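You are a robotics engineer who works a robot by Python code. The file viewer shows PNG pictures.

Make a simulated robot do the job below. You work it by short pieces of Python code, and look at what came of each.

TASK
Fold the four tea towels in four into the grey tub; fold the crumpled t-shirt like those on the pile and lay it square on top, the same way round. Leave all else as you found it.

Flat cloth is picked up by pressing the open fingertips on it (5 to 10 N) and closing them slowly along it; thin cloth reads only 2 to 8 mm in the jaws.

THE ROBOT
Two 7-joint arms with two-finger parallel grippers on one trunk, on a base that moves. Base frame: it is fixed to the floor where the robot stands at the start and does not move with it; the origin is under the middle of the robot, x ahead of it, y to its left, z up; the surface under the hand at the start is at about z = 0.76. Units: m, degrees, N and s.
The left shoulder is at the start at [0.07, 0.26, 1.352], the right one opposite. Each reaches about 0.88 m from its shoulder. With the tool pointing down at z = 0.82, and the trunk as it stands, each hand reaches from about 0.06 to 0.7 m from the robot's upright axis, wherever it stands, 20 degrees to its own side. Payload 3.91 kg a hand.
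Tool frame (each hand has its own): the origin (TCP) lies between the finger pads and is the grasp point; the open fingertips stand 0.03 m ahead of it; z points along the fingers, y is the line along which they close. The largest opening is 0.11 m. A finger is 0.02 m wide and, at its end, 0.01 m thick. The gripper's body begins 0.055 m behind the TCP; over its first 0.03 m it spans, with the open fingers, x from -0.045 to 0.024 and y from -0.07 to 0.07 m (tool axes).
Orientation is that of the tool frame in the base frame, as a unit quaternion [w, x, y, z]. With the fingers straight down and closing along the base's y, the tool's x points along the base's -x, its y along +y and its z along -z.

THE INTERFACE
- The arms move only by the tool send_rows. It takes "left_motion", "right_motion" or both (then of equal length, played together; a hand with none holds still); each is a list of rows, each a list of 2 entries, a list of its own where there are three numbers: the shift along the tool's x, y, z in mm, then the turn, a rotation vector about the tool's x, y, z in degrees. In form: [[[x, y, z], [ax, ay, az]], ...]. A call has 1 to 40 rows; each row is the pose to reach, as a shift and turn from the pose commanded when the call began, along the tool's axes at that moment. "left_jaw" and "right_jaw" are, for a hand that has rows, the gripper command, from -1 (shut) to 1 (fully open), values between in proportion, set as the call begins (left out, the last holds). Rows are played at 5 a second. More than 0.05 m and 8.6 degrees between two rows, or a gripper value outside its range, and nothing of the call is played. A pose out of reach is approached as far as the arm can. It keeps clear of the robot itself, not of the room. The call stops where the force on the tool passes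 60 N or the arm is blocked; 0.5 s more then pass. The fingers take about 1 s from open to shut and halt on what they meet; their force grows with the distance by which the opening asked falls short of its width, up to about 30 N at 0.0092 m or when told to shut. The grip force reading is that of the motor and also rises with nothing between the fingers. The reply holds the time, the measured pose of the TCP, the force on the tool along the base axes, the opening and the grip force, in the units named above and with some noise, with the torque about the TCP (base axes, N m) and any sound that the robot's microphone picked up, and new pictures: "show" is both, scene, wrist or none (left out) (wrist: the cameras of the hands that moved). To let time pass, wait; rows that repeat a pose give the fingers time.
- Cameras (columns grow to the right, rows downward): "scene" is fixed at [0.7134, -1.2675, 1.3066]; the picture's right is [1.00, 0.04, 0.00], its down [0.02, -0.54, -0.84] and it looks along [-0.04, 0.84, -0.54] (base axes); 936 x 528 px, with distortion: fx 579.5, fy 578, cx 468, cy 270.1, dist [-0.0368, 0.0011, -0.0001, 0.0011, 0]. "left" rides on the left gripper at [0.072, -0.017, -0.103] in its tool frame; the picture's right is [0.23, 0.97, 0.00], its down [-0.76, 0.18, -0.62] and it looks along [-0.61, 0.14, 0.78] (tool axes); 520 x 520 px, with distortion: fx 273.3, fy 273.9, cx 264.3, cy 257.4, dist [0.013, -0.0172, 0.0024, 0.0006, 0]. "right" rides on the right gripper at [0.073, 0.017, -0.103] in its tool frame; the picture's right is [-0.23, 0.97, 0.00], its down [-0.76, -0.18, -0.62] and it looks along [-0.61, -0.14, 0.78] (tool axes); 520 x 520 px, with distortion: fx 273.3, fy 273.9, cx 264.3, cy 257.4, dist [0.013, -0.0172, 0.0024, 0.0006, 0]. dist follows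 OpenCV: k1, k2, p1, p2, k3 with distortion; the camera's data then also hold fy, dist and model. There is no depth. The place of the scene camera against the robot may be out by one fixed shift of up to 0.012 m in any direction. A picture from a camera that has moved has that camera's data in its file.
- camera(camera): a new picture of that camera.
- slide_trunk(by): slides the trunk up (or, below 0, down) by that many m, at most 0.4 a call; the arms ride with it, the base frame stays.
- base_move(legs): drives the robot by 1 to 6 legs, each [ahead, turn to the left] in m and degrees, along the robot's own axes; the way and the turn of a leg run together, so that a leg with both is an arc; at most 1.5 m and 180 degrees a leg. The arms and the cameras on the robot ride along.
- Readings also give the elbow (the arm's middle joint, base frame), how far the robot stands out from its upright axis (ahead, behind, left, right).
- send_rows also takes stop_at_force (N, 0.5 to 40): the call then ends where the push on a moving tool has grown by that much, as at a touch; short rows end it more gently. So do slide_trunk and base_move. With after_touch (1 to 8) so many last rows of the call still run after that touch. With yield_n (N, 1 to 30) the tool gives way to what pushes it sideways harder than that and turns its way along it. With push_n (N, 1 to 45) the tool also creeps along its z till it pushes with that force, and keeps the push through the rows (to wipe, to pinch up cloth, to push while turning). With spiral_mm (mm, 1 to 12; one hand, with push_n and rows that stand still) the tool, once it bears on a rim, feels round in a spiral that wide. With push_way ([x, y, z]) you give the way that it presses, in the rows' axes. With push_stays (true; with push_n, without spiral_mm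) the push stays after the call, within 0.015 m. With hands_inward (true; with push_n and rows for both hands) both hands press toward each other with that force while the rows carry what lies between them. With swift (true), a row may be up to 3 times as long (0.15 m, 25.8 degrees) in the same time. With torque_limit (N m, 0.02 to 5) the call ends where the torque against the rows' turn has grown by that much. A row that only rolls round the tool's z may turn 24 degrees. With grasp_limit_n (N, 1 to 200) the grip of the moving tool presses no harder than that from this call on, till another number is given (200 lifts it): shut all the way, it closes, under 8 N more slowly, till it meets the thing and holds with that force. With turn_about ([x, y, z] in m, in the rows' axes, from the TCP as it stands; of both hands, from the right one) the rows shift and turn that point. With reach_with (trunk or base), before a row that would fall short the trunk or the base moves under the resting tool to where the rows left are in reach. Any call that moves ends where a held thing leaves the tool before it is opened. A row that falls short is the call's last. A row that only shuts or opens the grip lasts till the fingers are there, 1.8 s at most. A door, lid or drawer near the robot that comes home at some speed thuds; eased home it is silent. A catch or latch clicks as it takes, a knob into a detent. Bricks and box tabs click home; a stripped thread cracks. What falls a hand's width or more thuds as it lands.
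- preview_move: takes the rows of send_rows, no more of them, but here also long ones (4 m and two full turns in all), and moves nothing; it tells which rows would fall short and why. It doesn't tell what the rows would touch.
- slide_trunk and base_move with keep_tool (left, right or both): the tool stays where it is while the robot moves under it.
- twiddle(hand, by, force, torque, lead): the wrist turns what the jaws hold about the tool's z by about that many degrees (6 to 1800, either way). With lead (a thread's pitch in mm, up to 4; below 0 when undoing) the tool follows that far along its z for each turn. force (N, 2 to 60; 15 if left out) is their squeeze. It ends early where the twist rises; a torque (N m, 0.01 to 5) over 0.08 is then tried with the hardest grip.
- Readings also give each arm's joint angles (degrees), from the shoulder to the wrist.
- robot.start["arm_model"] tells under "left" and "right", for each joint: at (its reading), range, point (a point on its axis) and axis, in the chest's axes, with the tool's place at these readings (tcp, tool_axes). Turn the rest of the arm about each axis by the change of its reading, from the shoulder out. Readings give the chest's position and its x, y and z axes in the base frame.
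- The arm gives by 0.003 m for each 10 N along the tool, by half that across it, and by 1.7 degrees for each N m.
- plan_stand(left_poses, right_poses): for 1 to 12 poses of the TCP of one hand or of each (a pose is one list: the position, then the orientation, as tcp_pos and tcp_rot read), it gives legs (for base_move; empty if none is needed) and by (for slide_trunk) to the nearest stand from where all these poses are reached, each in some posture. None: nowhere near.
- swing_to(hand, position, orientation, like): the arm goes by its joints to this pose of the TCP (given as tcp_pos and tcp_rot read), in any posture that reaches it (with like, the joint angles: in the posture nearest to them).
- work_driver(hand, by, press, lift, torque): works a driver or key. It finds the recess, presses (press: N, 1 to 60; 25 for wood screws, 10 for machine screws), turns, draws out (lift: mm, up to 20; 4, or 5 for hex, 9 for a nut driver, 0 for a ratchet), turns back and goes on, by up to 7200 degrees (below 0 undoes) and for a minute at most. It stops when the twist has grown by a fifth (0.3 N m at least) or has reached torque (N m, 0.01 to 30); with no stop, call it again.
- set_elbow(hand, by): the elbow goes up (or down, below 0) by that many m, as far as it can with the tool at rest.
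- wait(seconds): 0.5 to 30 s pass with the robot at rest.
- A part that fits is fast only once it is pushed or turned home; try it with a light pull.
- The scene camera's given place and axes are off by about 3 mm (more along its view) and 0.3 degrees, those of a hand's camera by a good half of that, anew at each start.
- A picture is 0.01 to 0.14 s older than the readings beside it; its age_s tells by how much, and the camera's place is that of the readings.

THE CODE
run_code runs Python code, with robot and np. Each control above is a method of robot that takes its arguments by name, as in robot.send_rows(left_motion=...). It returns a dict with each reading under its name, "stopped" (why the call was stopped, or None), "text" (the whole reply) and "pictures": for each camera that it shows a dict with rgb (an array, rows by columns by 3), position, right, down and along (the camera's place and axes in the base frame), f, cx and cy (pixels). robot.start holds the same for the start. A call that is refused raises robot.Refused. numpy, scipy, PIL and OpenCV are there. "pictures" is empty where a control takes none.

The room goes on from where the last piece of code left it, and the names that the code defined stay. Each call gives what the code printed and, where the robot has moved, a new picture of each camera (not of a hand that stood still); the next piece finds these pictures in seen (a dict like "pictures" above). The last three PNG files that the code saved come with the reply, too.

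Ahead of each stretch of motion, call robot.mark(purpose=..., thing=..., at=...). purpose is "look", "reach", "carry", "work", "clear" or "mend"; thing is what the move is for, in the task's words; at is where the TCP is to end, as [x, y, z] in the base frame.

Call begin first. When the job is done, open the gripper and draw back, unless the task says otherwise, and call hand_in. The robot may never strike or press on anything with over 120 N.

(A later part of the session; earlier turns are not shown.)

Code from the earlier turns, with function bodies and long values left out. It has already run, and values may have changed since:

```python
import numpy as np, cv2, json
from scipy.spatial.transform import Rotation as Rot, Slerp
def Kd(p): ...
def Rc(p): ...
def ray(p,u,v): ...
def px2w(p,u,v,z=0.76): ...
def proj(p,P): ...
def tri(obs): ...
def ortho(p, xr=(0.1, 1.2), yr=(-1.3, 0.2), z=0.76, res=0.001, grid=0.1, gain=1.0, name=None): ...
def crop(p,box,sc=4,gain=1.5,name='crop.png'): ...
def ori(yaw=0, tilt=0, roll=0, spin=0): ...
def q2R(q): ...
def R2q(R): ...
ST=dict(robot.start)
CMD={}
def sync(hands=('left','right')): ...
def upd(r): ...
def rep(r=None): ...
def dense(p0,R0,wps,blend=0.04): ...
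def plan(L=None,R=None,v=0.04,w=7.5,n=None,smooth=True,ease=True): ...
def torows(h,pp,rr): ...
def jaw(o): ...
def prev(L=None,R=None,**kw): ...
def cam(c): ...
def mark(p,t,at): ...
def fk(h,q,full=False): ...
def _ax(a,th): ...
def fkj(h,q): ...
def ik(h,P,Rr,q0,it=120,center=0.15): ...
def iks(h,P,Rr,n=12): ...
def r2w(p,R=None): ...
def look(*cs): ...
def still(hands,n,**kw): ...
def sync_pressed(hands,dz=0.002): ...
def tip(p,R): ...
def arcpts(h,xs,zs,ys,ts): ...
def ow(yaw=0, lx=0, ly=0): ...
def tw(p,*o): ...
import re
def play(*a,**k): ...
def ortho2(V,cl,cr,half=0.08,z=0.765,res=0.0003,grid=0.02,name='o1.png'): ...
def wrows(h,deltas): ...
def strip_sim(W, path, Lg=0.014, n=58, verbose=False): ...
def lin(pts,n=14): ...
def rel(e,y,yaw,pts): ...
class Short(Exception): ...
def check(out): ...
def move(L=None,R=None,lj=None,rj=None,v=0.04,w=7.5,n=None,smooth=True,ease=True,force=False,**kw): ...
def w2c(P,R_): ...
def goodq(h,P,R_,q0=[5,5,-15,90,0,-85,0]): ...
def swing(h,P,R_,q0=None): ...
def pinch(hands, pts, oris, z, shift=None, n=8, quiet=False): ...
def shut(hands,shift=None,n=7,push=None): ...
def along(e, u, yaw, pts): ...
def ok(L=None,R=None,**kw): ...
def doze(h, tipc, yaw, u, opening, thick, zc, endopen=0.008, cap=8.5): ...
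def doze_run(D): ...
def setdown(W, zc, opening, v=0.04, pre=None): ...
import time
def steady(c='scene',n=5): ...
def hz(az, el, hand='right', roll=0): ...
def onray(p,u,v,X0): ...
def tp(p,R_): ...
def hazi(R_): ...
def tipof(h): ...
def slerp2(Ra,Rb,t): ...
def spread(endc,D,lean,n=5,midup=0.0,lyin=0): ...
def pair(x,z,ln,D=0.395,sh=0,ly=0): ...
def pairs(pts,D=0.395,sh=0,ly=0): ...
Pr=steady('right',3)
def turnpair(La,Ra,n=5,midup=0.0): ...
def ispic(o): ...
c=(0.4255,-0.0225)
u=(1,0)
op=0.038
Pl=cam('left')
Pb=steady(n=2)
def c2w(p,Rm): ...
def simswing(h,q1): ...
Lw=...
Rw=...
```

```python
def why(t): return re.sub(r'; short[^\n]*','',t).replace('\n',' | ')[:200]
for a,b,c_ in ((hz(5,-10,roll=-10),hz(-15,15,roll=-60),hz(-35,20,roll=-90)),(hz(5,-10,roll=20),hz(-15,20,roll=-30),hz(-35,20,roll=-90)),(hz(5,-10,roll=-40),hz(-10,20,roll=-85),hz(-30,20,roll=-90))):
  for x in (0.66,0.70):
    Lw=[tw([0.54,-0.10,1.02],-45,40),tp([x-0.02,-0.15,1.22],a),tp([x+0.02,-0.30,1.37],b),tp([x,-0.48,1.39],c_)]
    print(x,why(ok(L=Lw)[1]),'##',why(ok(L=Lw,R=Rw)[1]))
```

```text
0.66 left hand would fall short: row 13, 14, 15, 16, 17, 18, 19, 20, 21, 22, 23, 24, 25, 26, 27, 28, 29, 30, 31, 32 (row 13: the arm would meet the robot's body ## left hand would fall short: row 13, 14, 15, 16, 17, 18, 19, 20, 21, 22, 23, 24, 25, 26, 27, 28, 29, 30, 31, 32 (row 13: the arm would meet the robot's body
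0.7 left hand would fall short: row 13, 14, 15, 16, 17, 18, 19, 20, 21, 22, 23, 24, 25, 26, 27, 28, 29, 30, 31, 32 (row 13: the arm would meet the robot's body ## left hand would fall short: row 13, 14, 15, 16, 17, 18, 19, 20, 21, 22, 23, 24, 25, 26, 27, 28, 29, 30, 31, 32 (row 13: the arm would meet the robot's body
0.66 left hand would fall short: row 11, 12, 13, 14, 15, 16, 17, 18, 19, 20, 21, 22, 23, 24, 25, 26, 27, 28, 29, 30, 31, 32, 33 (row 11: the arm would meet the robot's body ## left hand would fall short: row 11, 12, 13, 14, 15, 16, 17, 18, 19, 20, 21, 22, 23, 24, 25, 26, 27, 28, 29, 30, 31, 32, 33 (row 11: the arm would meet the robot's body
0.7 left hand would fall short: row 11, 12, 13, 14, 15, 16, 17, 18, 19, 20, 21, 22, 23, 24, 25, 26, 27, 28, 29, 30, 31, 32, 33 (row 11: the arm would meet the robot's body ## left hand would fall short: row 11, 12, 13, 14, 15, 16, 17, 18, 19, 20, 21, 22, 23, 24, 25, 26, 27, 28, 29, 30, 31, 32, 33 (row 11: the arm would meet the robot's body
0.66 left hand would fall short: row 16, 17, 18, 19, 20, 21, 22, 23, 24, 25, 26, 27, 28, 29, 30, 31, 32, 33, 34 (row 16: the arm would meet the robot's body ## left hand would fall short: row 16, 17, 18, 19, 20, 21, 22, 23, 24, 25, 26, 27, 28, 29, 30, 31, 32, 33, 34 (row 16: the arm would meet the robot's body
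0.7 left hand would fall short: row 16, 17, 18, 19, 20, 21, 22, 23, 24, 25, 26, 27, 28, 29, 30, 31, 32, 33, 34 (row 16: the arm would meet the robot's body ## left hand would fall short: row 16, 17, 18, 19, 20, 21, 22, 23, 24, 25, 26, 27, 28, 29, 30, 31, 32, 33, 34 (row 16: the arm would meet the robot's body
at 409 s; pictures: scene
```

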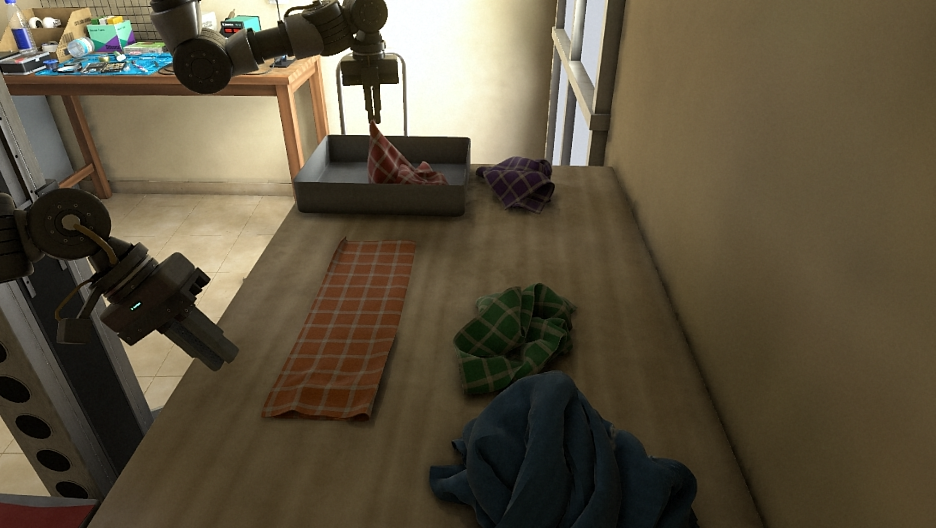

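```python
Lw=[tp([0.54,-0.10,0.97],hz(10,-35,roll=45)),tp([0.60,-0.11,1.07],hz(8,-5,roll=-35)),tp([0.65,-0.15,1.24],hz(0,12,roll=-85)),tp([0.68,-0.30,1.37],hz(-15,18,roll=-90)),tp([0.65,-0.48,1.39],hz(-35,15,roll=-90))]
o,t=ok(L=Lw,R=Rw);print(why(t))
if o:
    mark('mend','red tea towel, hung out by one corner',Lw[-1][0])
    r=move(L=Lw,R=Rw,rj=0.034,w=8.3)
    time.sleep(2.5)
    Pb=steady();Pr=steady('right',3)
    crop(Pb,(340,0,540,260),sc=4,gain=2.0,name='a.png');crop(Pr,(100,0,440,330),sc=3,gain=2.0,name='b.png');
```

```text
left hand would fall short: row 6, 7, 8, 9, 10, 11, 12, 13, 14, 15, 16, 17, 18, 19, 20, 21, 22, 23, 24, 25, 26, 27, 28, 29, 30, 31, 32, 33, 34, 35, 36, 37, 38, 39 (row 6: the arm would meet the robot'
at 409 s; pictures: scene
```

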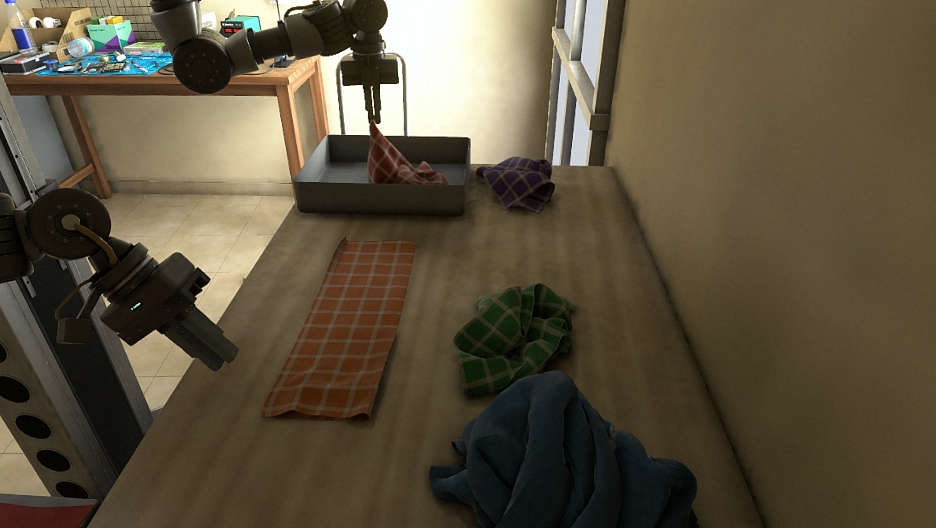

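```python
tail=[tp([0.72,-0.30,1.37],hz(-15,15,roll=-90)),tp([0.66,-0.48,1.39],hz(-35,15,roll=-90))]
cands={}
for x1,y1,az in ((0.62,-0.10,10),(0.66,-0.10,10),(0.62,-0.06,25),(0.64,-0.16,-10),(0.60,-0.16,-25)):
    Lw=[tp([x1,y1,1.0],hz(az,-40,roll=55)),tp([x1+0.09,y1-0.01,1.10],hz(az,-10,roll=-20)),tp([x1+0.10,y1-0.05,1.25],hz(az-8,8,roll=-80))]+tail
    o,t=ok(L=Lw,R=Rw);print(x1,y1,az,why(t)[:60],why(t)[-60:]);cands[(x1,y1,az)]=(o,Lw)
```

```text
0.62 -0.1 10 every row is in reach every row is in reach
0.66 -0.1 10 left hand would fall short: row 18 (row 18: the arm would me l short: row 18 (row 18: the arm would meet the robot's body
0.62 -0.06 25 every row is in reach every row is in reach
0.64 -0.16 -10 left hand would fall short: row 6, 7, 8, 9, 10, 11, 12, 13,  , 33, 34, 35, 36 (row 6: the arm would meet the robot's body
0.6 -0.16 -25 left hand would fall short: row 6, 7, 8, 9, 10, 23, 24, 25,  , 33, 34, 35, 36 (row 6: the arm would meet the robot's body
at 409 s; pictures: scene
```

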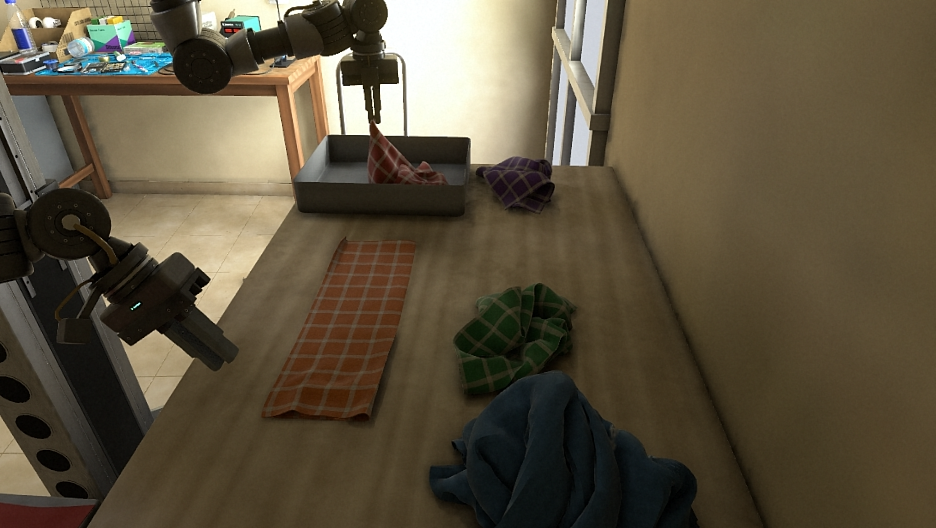

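```python
Lw=cands[(0.62,-0.10,10)][1]
mark('mend','red tea towel, hung out by one corner',Lw[-1][0])
r=move(L=Lw,R=Rw,rj=0.034,w=8.3)
time.sleep(2.5)
Pb=steady();Pr=steady('right',3)
crop(Pb,(360,0,560,260),sc=4,gain=2.0,name='a.png');crop(Pr,(100,0,440,330),sc=3,gain=2.0,name='b.png');
```

```text
t 418.3 stopped None base [0.0411, -0.505, -0.1] chest z 1.4221
  left [ 0.6334 -0.4623  1.3839] z [ 0.79 -0.56  0.26] F [2.6, 0.1, 1.0] open 0.0027 g 13.8 q [26.0, -9.7, -4.0, 119.9, -36.2, -37.1, 113.9] el [0.3, -0.313, 1.101]
  right [ 0.5126 -0.6654  0.9763] z [ 0.53  0.85 -0.  ] F [0.1, 0.0, -0.5] open 0.034 g 0.1 q [16.7, 41.7, -63.0, 87.4, 7.6, 29.3, 37.0] el [0.209, -0.998, 1.138]
at 422 s; pictures: scene, right, left, a.png, b.png
```

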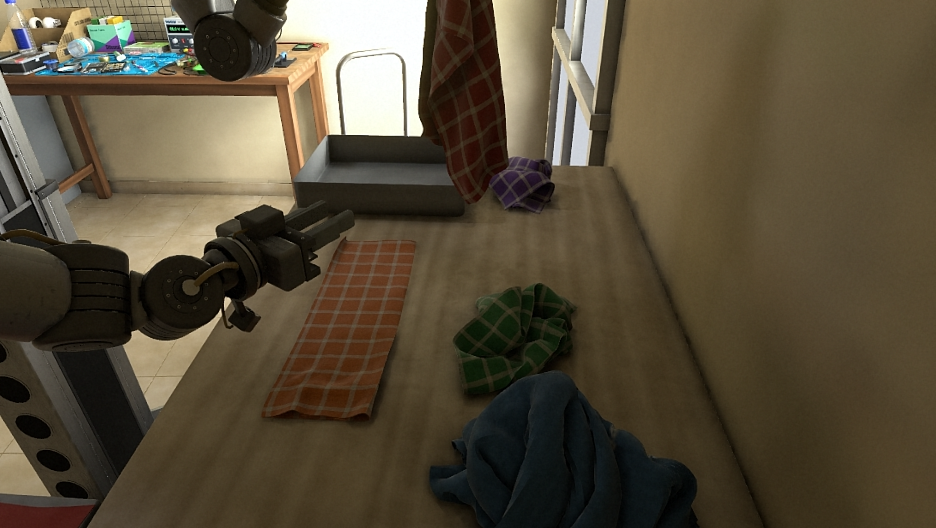

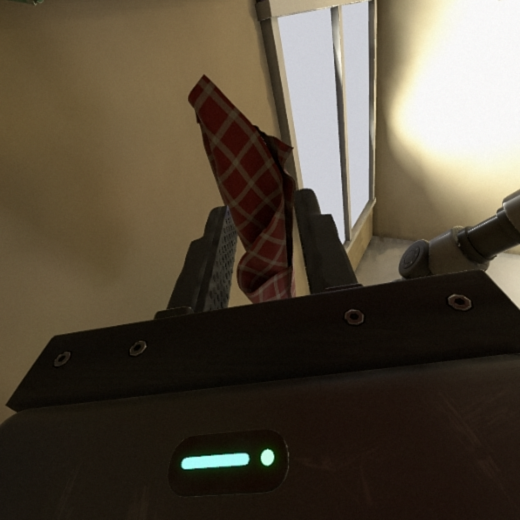

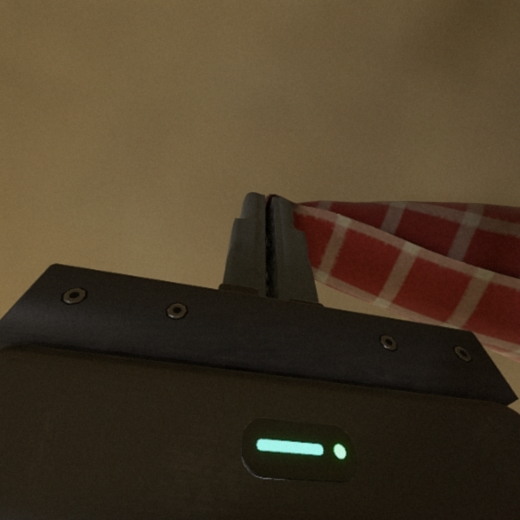

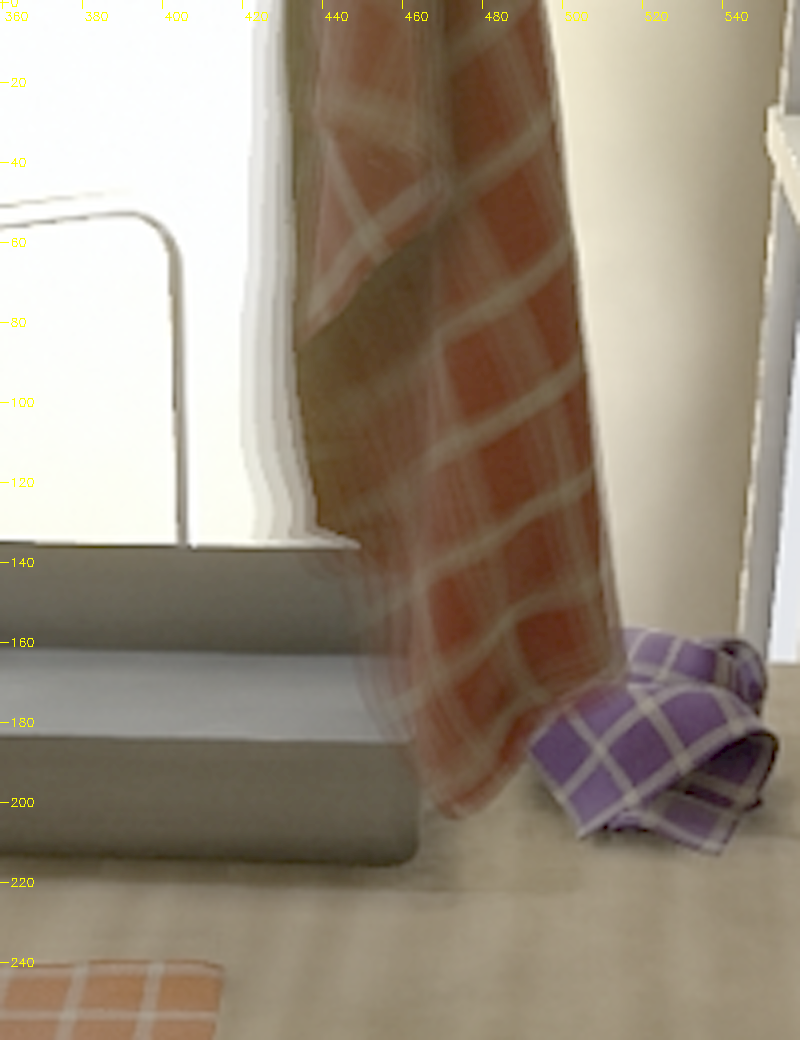

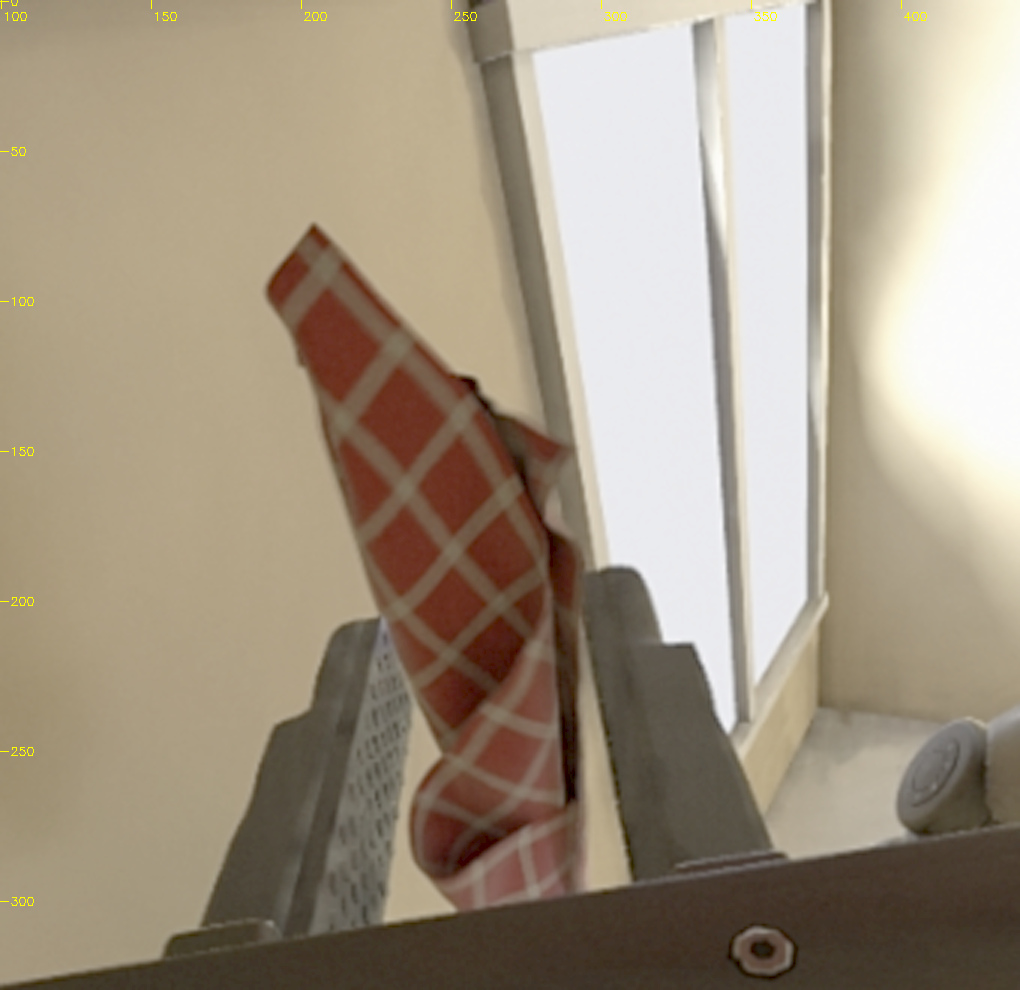

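```python
time.sleep(2)
Pb=steady(n=3);Pr=steady('right',3);Pl=steady('left',2)
crop(Pb,(390,0,540,230),sc=5,gain=2.2,name='a.png');crop(Pr,(160,50,340,320),sc=4,gain=2.4,name='b.png');crop(Pl,(230,150,520,380),sc=3,gain=2,name='c.png');
```

```text
at 426 s; pictures: a.png, b.png, c.png
```

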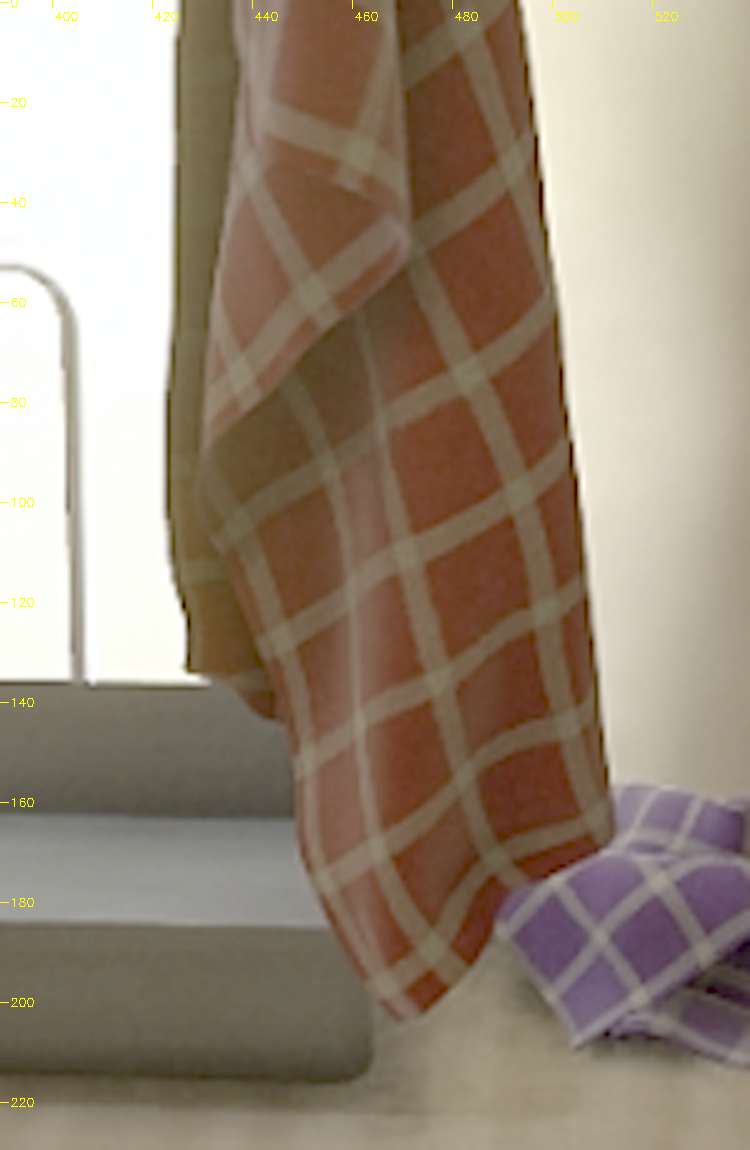

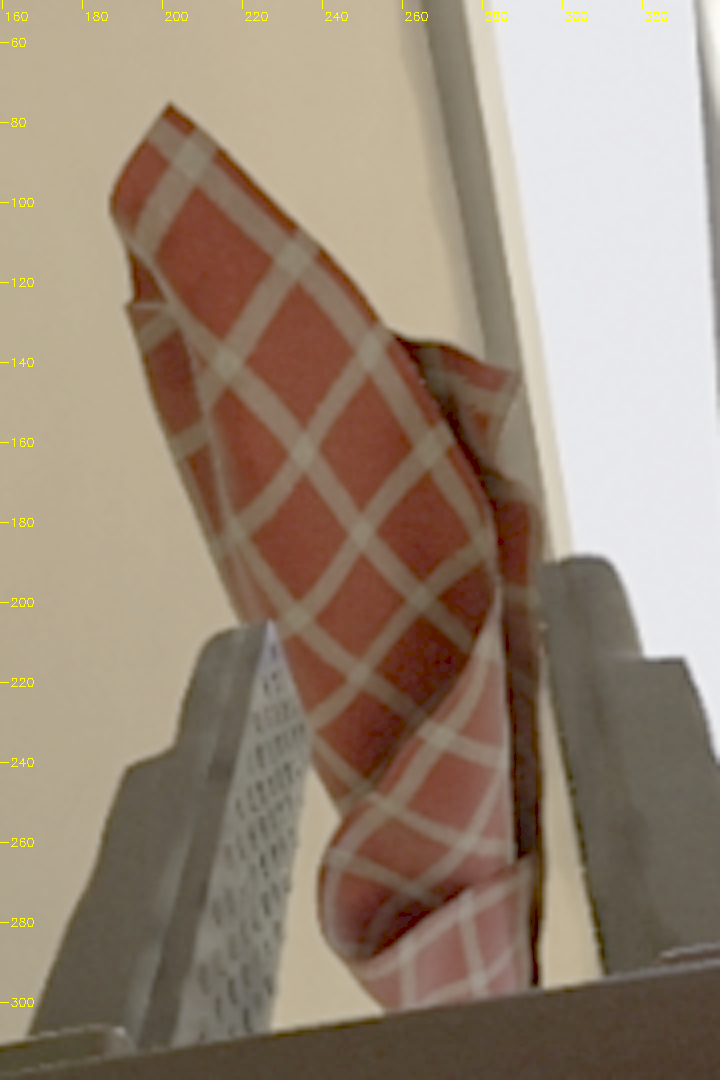

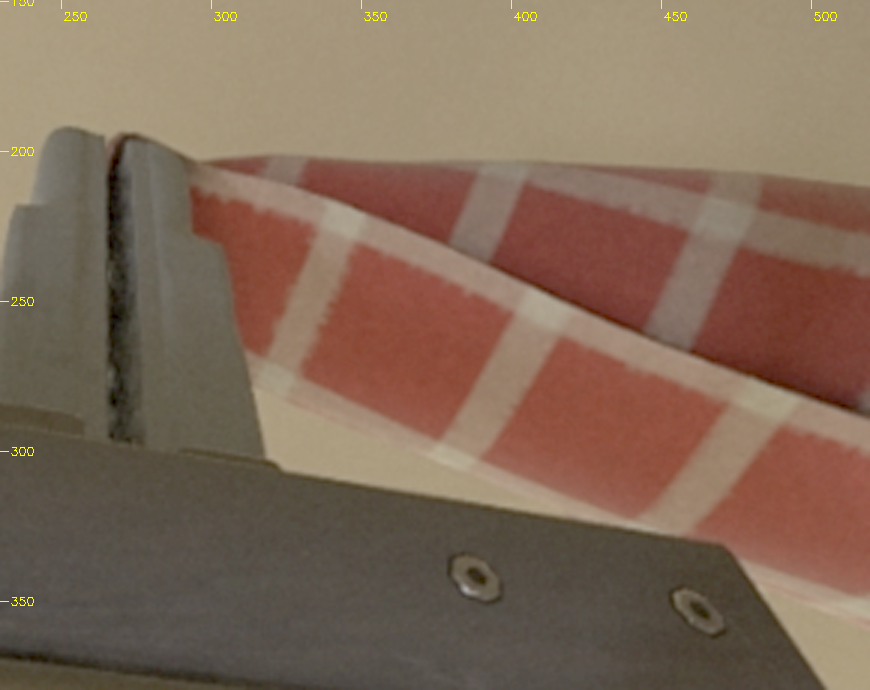

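```python
T=tipof('left')
for a,b in (((427,134),(289,143)),((427,134),(295,178)),((443,143),(289,143)),((443,143),(258,132)),((473,204),(202,75)),((512,167),(191,126)),((442,23),(291,263)),((430,92),(284,200))):
    X0,e=tri([(Pb,*a),(Pr,*b)]);print(a,b,X0.round(3),e,round(np.linalg.norm(X0-T),3))
```

```text
(427, 134) (289, 143) [ 0.619 -0.445  1.008] [0.0039, 0.0039] 0.386
(427, 134) (295, 178) [ 0.613 -0.477  1.03 ] [0.0106, 0.0106] 0.363
(443, 143) (289, 143) [ 0.633 -0.439  1.002] [0.009, 0.009] 0.391
(443, 143) (258, 132) [ 0.647 -0.457  0.994] [0.0104, 0.0104] 0.397
(473, 204) (202, 75) [ 0.687 -0.487  0.917] [0.0015, 0.0015] 0.474
(512, 167) (191, 126) [ 0.745 -0.474  0.97 ] [0.0037, 0.0037] 0.429
(442, 23) (291, 263) [ 0.641 -0.477  1.175] [0.0055, 0.0055] 0.216
(430, 92) (284, 200) [ 0.629 -0.466  1.076] [0.0046, 0.0046] 0.316
at 426 s; pictures: none, as the robot has not moved
```

```python
K=np.array([0.621,-0.445,1.006])
for az in (18,22,26,30):
    RR=hz(az,0);dR=RR.apply([0,0,1])
    if ok(R=[tp(K+[0,0,0.013]-0.06*dR,RR),tp(K+[0,0,0.013]+0.03*dR,RR)])[0]: break
print(az)
mark('reach','second corner of the red tea towel',tip(K,RR))
r=move(R=[tp(K+[0,0,0.013]-0.06*dR,RR)])
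Pb=steady(n=3);Pr=steady('right',3)
crop(Pb,(370,60,520,220),sc=6,gain=2.2,name='a.png');crop(Pr,(140,20,380,320),sc=3.5,gain=2.4,name='b.png');print(proj(Pr,K))
```

```text
18
t 427.4 stopped None base [0.0411, -0.505, -0.1] chest z 1.4214
  left [ 0.6337 -0.4623  1.3837] z [ 0.79 -0.56  0.26] F [2.5, -0.3, 1.0] open 0.0027 g 13.9 q [26.2, -9.7, -4.0, 119.8, -36.2, -37.2, 113.9] el [0.301, -0.313, 1.101]
  right [ 0.5338 -0.4728  1.0202] z [ 0.95  0.31 -0.  ] F [0.5, 0.3, -0.8] open 0.034 g 0.0 q [5.5, 2.4, -60.0, 89.3, 41.5, -4.0, 4.3] el [0.161, -0.756, 1.046]
[[260.20021935 151.83205296]]
at 428 s; pictures: scene, right, a.png, b.png
```

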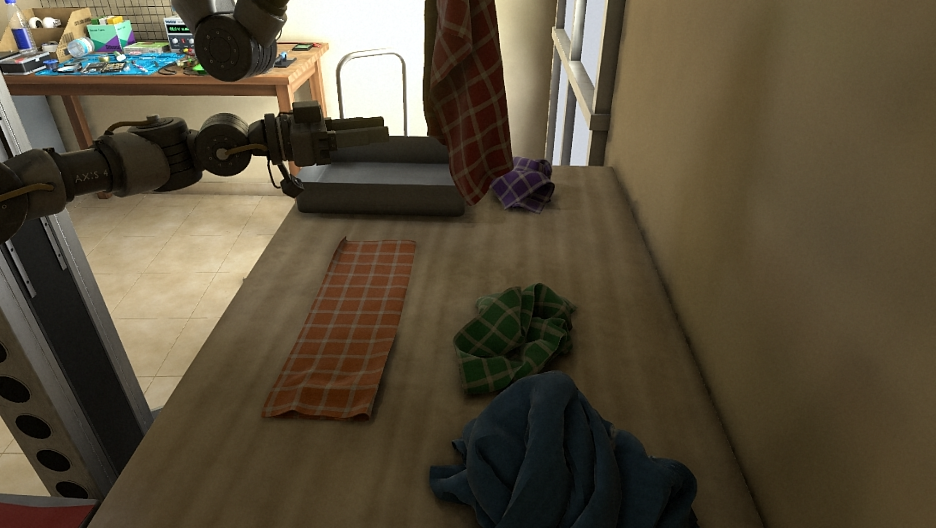

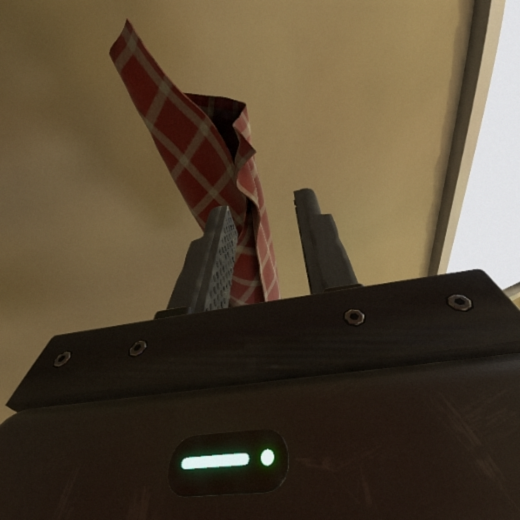

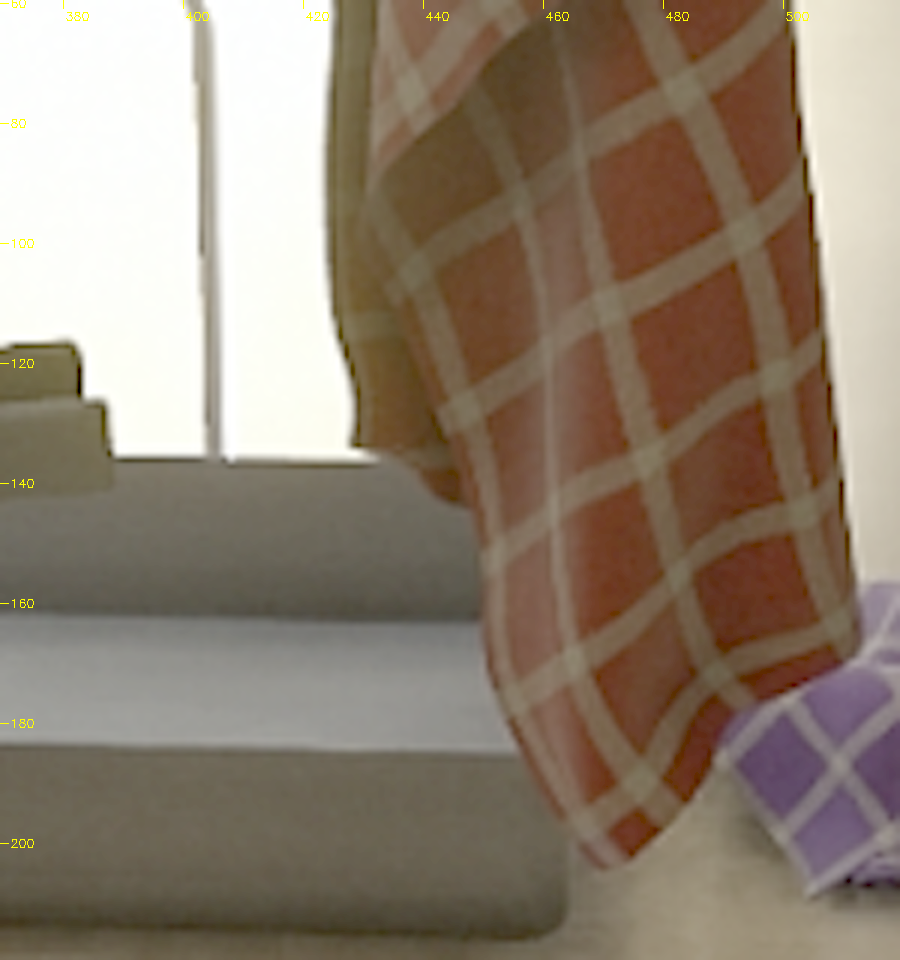

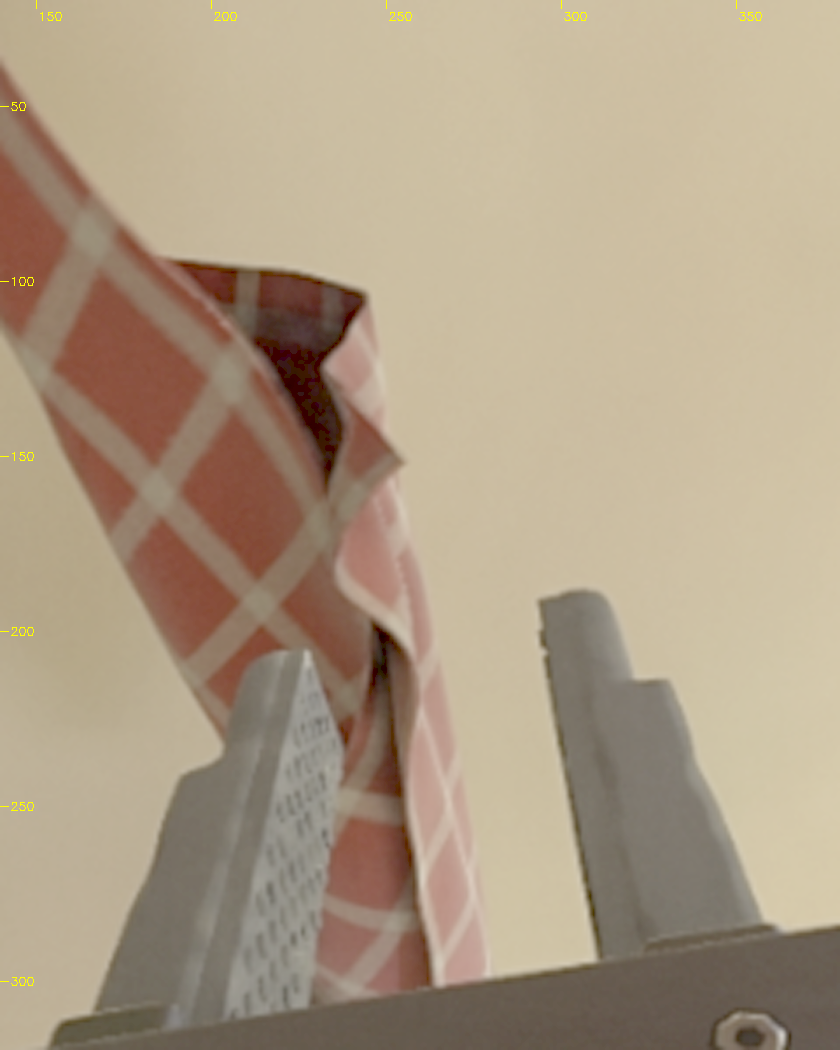

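```python
for nm,a,b in (('corner',(428.3,134),(255,152)),('kink',(437,137),(232,125)),('edge up',(428,120),(236,180)),('edge up2',(425,108),(255,205)),('pleat3',(443,126),(233,167)),('pleat2',(450,152),(211,122))):
    X0,e=tri([(Pb,*a),(Pr,*b)]);Y=onray(Pr,*b,X0);print(nm,Y.round(4),e,(RR.inv().apply(Y-tipof('right'))).round(4))
```

```text
corner [ 0.6214 -0.4485  1.0051] [0.0037, 0.0037] [ 0.0139 -0.0035  0.0593]
kink [ 0.6372 -0.4564  0.9874] [0.0114, 0.0114] [ 0.0316 -0.0158  0.0719]
edge up [ 0.6278 -0.4662  1.0217] [0.0091, 0.0091] [-0.0027 -0.0223  0.0599]
edge up2 [ 0.6223 -0.4584  1.0434] [0.006, 0.006] [-0.0244 -0.0132  0.0571]
pleat3 [ 0.6461 -0.4632  1.018 ] [0.006, 0.006] [ 0.001  -0.0251  0.0783]
pleat2 [ 0.6535 -0.4681  0.9843] [0.004, 0.004] [ 0.0347 -0.032   0.0838]
at 428 s; pictures: none, as the robot has not moved
```

```python
G=tipof('right')+RR.apply([0.005,-0.005,0.0745])
mark('reach','second corner of the red tea towel',tip(G,RR))
r=move(R=[tp(G,RR)],rj=0.042,v=0.025,quiet=True)
r=still(('right',),3,right_jaw=-1);print(r['right_opening'],r['right_grasp_force'],np.linalg.norm(tipof('left')-tipof('right')))
Pr0=cam('right')
r=move(R=[tp(G+[-0.03,-0.10,0.025],hz(15,-5,roll=-20))],quiet=True)
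Pb=steady(n=2);Pr=steady('right',2)
crop(Pb,(340,0,540,230),sc=4,gain=2.2,name='a.png');crop(Pr,(140,20,380,320),sc=3.5,gain=2.4,name='b.png');
```

```text
0.0021 30.1 0.3783409453401138
at 433 s; pictures: scene, right, a.png, b.png
```

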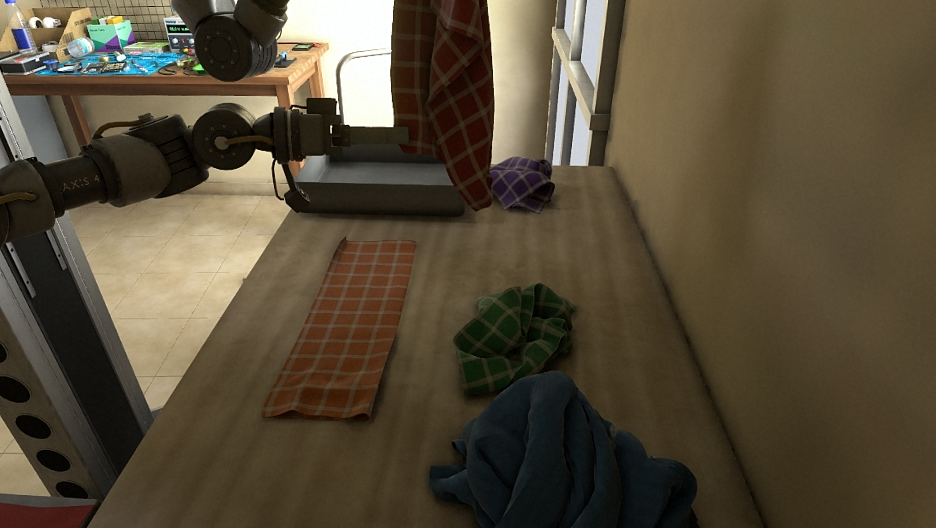

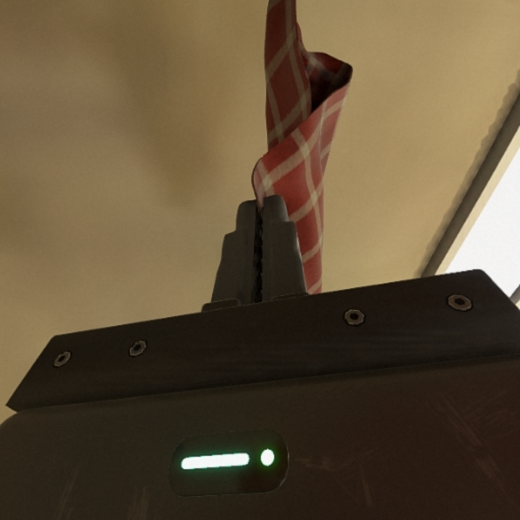

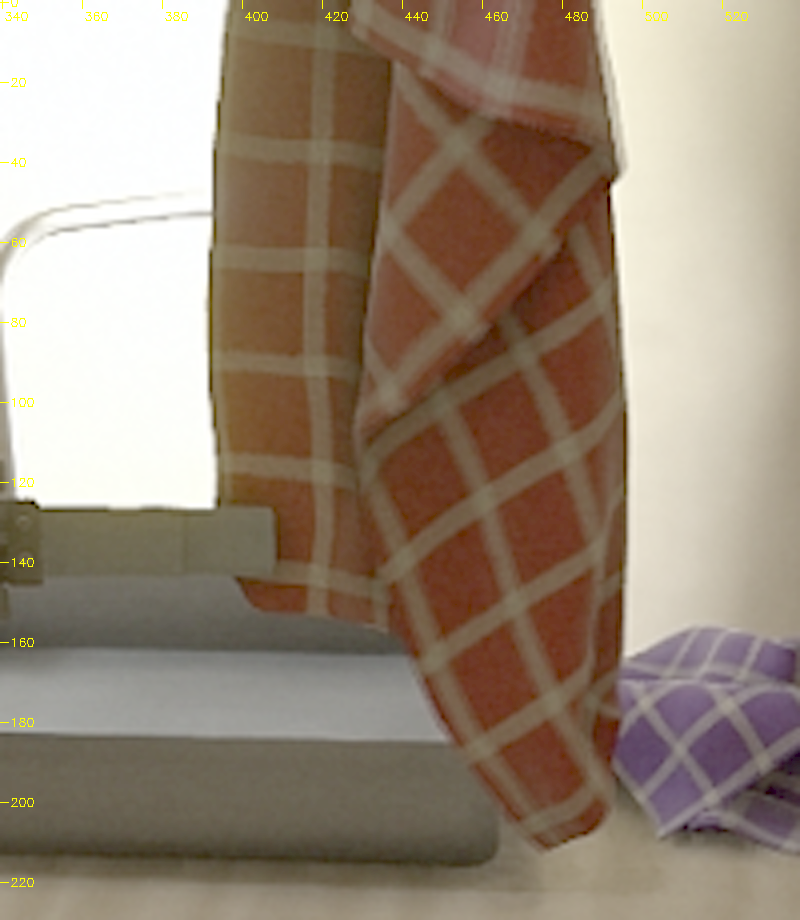

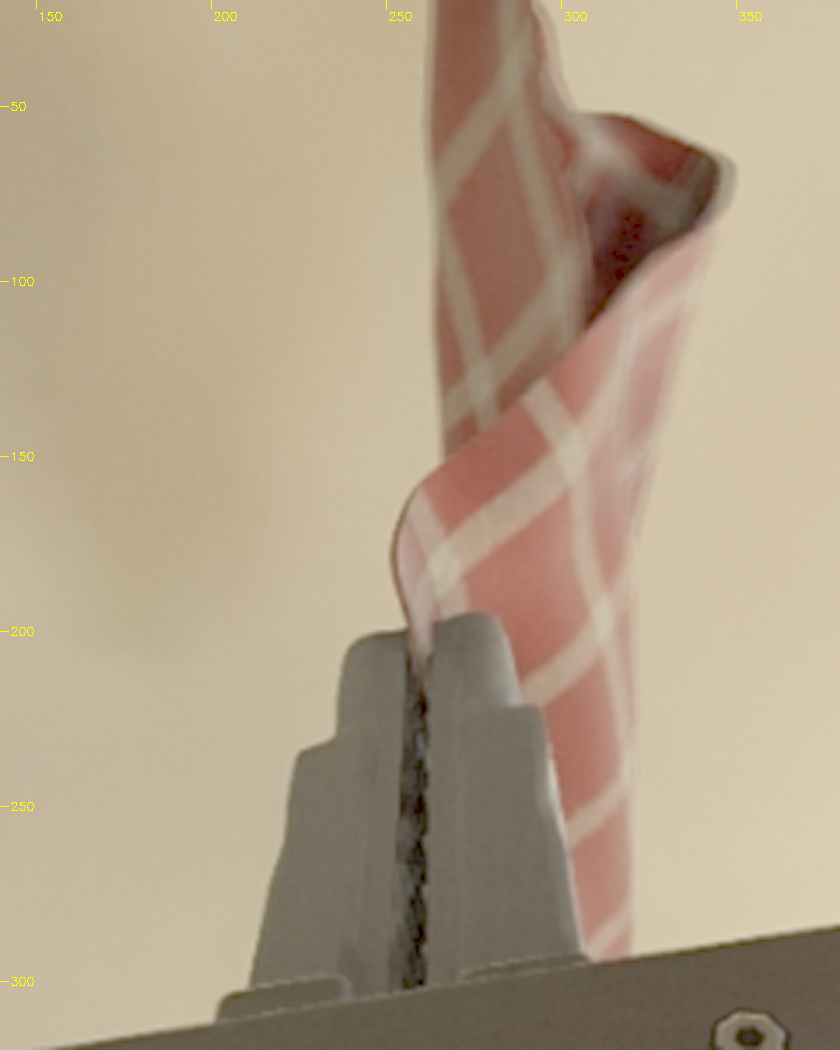

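```python
yc=-0.54
def pair2(x,z,ln,D,yawL=90,lyL=-30,lyR=0,yawR=90): return tw([x,yc+D/2,z],yawL,ln,lyL),tw([x,yc-D/2,z],yawR,ln,lyR)
def pairs2(pts,D,**k):
    W=[pair2(x,z,l,D,**k) for x,z,l in pts];return [w[0] for w in W],[w[1] for w in W]
for x,ln,lyL in ((0.56,65,-30),(0.58,70,-25),(0.60,75,-20)):
    Lw,Rw=turnpair(*pair2(x,1.09,ln,0.388,lyL=lyL),midup=0.04);o,t=ok(L=Lw,R=Rw);print(why(t))
    L2,R2=pairs2([(0.305+0.13,1.045,66),(0.305+0.13,1.025,64),(0.355+0.13,0.995,55),(0.425+0.13,0.945,40),(0.495+0.13,0.875,26),(0.44+0.13,0.858,32),(0.37+0.13,0.81,45),(0.34+0.13,0.776,48)],0.39,lyL=lyL)
    print('   ',why(ok(L=Lw+L2,R=Rw+R2)[1]))
```

```text
every row is in reach
    every row is in reach
every row is in reach
    every row is in reach
every row is in reach
    every row is in reach
at 435 s; pictures: scene
```

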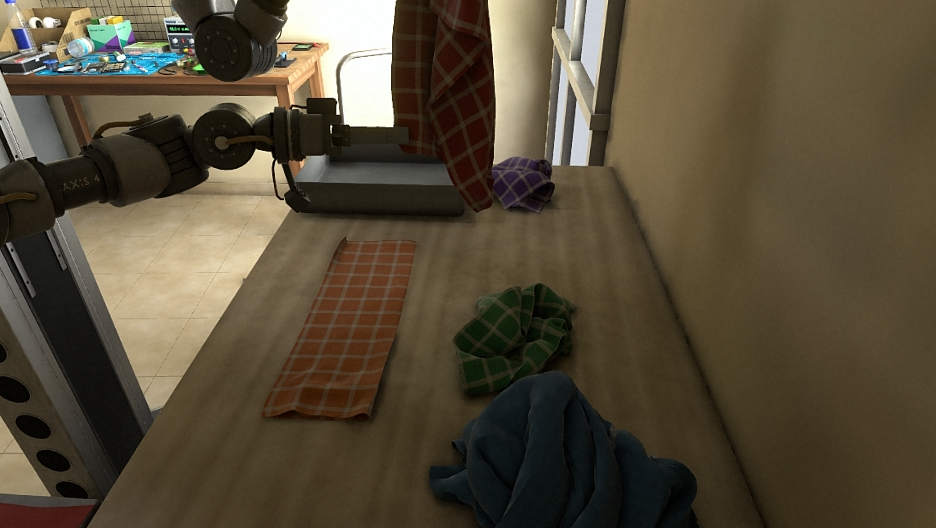

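```python
BODY=np.array([[x,y,z] for x in(-0.045,0.024) for y in(-0.07,0.07) for z in(-0.055,-0.085)])
def bodypts(W): return W[0]+W[1].apply(BODY)
for x,z in ((0.44,1.06),(0.50,1.08),(0.56,1.09)):
    Lw,Rw=turnpair(*pair2(x,z,66,0.388,lyL=-28),midup=0.07)
    if ok(L=Lw,R=Rw)[0]: break
print(x)
mark('mend','red tea towel, spread out',Lw[-1][0])
r=move(L=Lw,R=Rw,v=0.035)
r=upd(robot.base_move(legs=[[-0.13,0]]));sync();rep(r)
time.sleep(1.5)
Pb=steady(n=2);crop(Pb,(30,40,330,420),sc=3,gain=2.0,name='a.png');
```

```text
0.5
t 437.8 stopped None base [0.0411, -0.505, -0.1] chest z 1.4214
  left [ 0.471  -0.3358  1.0895] z [ 0.87 -0.38 -0.31] F [1.5, -4.8, 1.3] open 0.0025 g 14.8 q [-17.3, 14.6, -9.9, 133.1, -15.4, -38.5, 130.4] el [0.029, -0.156, 1.062]
  right [ 0.4705 -0.7331  1.0934] z [ 0.91  0.01 -0.4 ] F [0.3, 5.4, -0.6] open 0.0021 g 30.1 q [-4.8, 23.0, -47.4, 138.0, 65.7, -48.4, -110.9] el [0.1, -0.894, 1.064]
t 439.3 stopped None base [-0.0931, -0.508, -0.3] chest z 1.4214
  left [ 0.3451 -0.3354  1.0881] z [ 0.87 -0.38 -0.31] F [1.8, -5.0, 1.0] open 0.0025 g 14.2 q [-17.2, 14.7, -9.9, 133.0, -15.5, -38.5, 130.6] el [-0.1, -0.156, 1.062]
  right [ 0.344  -0.7328  1.0919] z [ 0.91  0.01 -0.41] F [0.8, 5.2, -1.1] open 0.0021 g 30.3 q [-4.8, 23.0, -47.4, 138.0, 65.7, -48.4, -110.9] el [-0.03, -0.894, 1.064]
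at 441 s; pictures: scene, right, left, a.png
```

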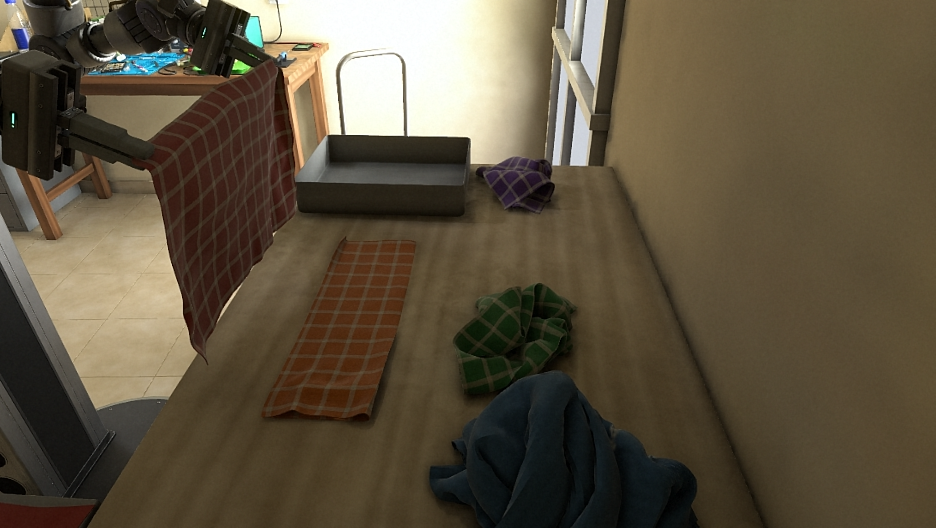

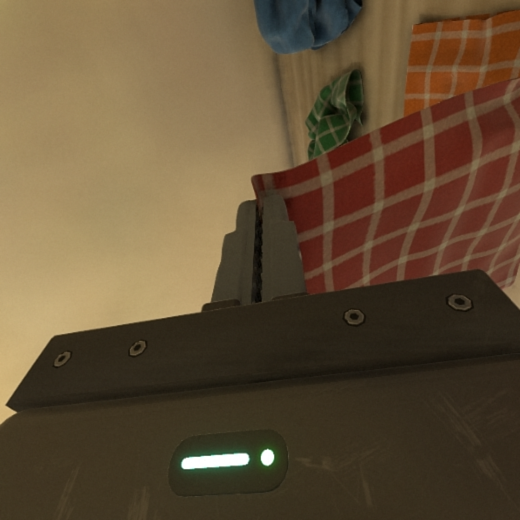

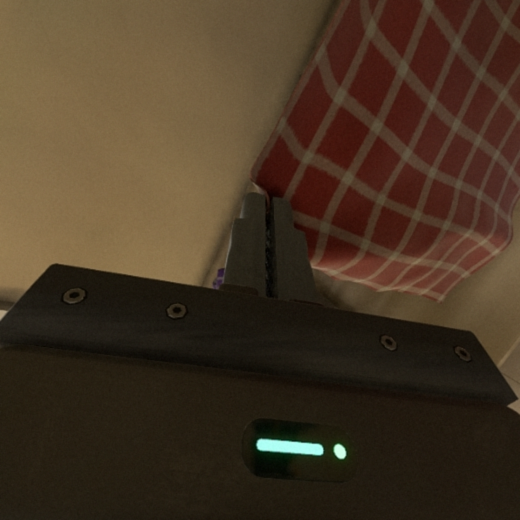

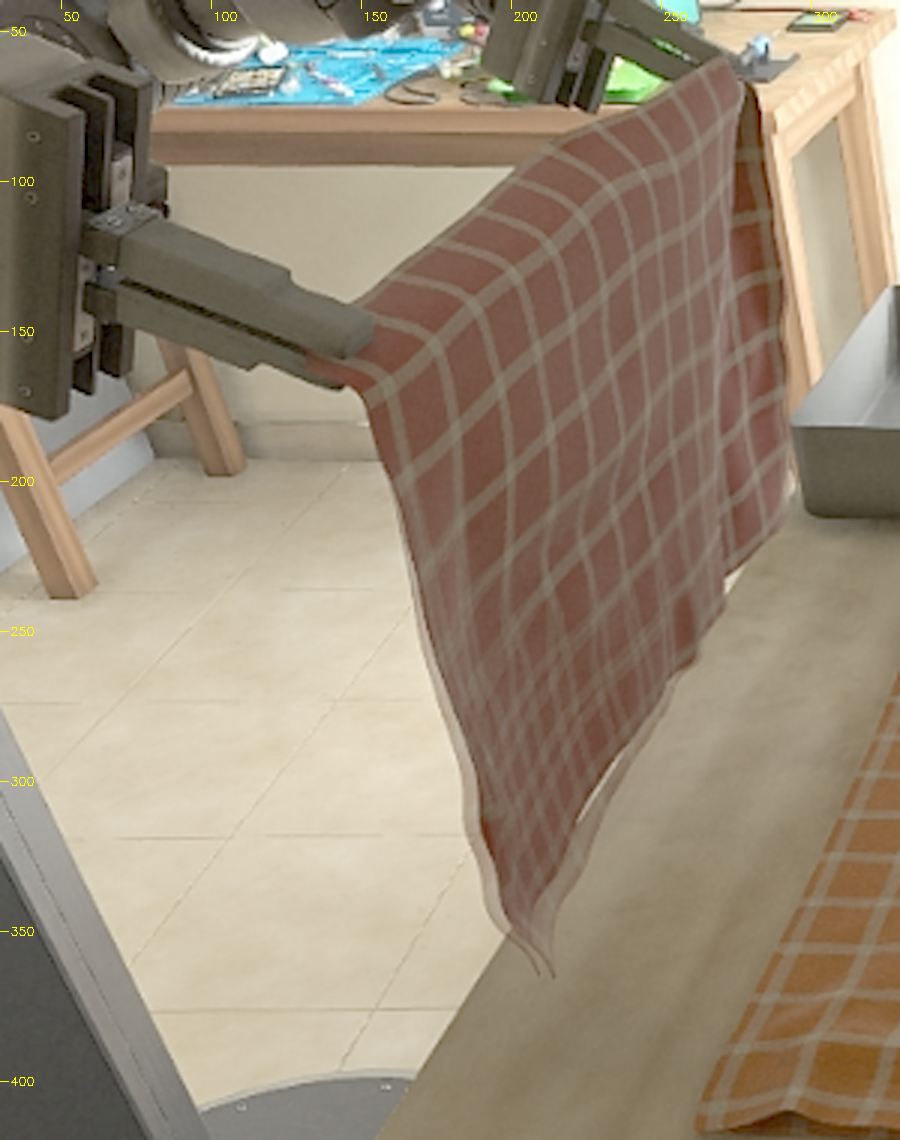

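```python
print(CMD['left'][1].as_matrix().round(2))
def cl(lean,mis,sgn=1):
    # left hand with the camera inward: cloth plane leaned forward by lean; fingers turned inward within that plane by mis
    return Rot.from_euler('y',-lean,degrees=True)*Rot.from_euler('x',-mis*sgn,degrees=True)*ow(90)
D=0.381
for lean,mis in ((60,28),(55,45),(45,55),(35,60),(25,70)):
    R_=cl(lean,mis);o,t=ok(L=[tp([0.28,yc+D/2,1.06],R_)]);q,e,m,_=ik('left',*w2c(*tp([0.28,yc+D/2,1.06],R_)),ST['left_joint angles']);print(lean,mis,R_.as_matrix()[:,2].round(2),R_.as_matrix()[:,0].round(2),q.round(0),why(t))
```

```text
[[-0.25 -0.42  0.87]
 [-0.89 -0.25 -0.38]
 [ 0.37 -0.87 -0.31]]
60 28 [ 0.76 -0.47 -0.44] [-0.41 -0.88  0.23] [-19.  42. -38. 141.  13. -40. 122.] every row is in reach
55 45 [ 0.58 -0.71 -0.41] [-0.58 -0.71  0.41] [-11.  54. -33. 135. -12. -21. 153.] every row is in reach
45 55 [ 0.41 -0.82 -0.41] [-0.58 -0.57  0.58] [-10.  49. -16. 130. -39.  -8. 171.] every row is in reach
35 60 [ 0.29 -0.87 -0.41] [-0.5  -0.5   0.71] [ -7.  39.  -4. 126. -62.  -1. 171.] left hand would fall short: row 5, 6, 7, 8 (row 5: joint 7 at its end (1 is at the shoulder)
25 70 [ 0.14 -0.94 -0.31] [-0.4  -0.34  0.85] [ -2.  31.   4. 116. -80.   9. 171.] left hand would fall short: row 5, 6, 7, 8, 9, 10 (row 5: joint 7 at its end (1 is at the shoulder)
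at 444 s; pictures: scene
```

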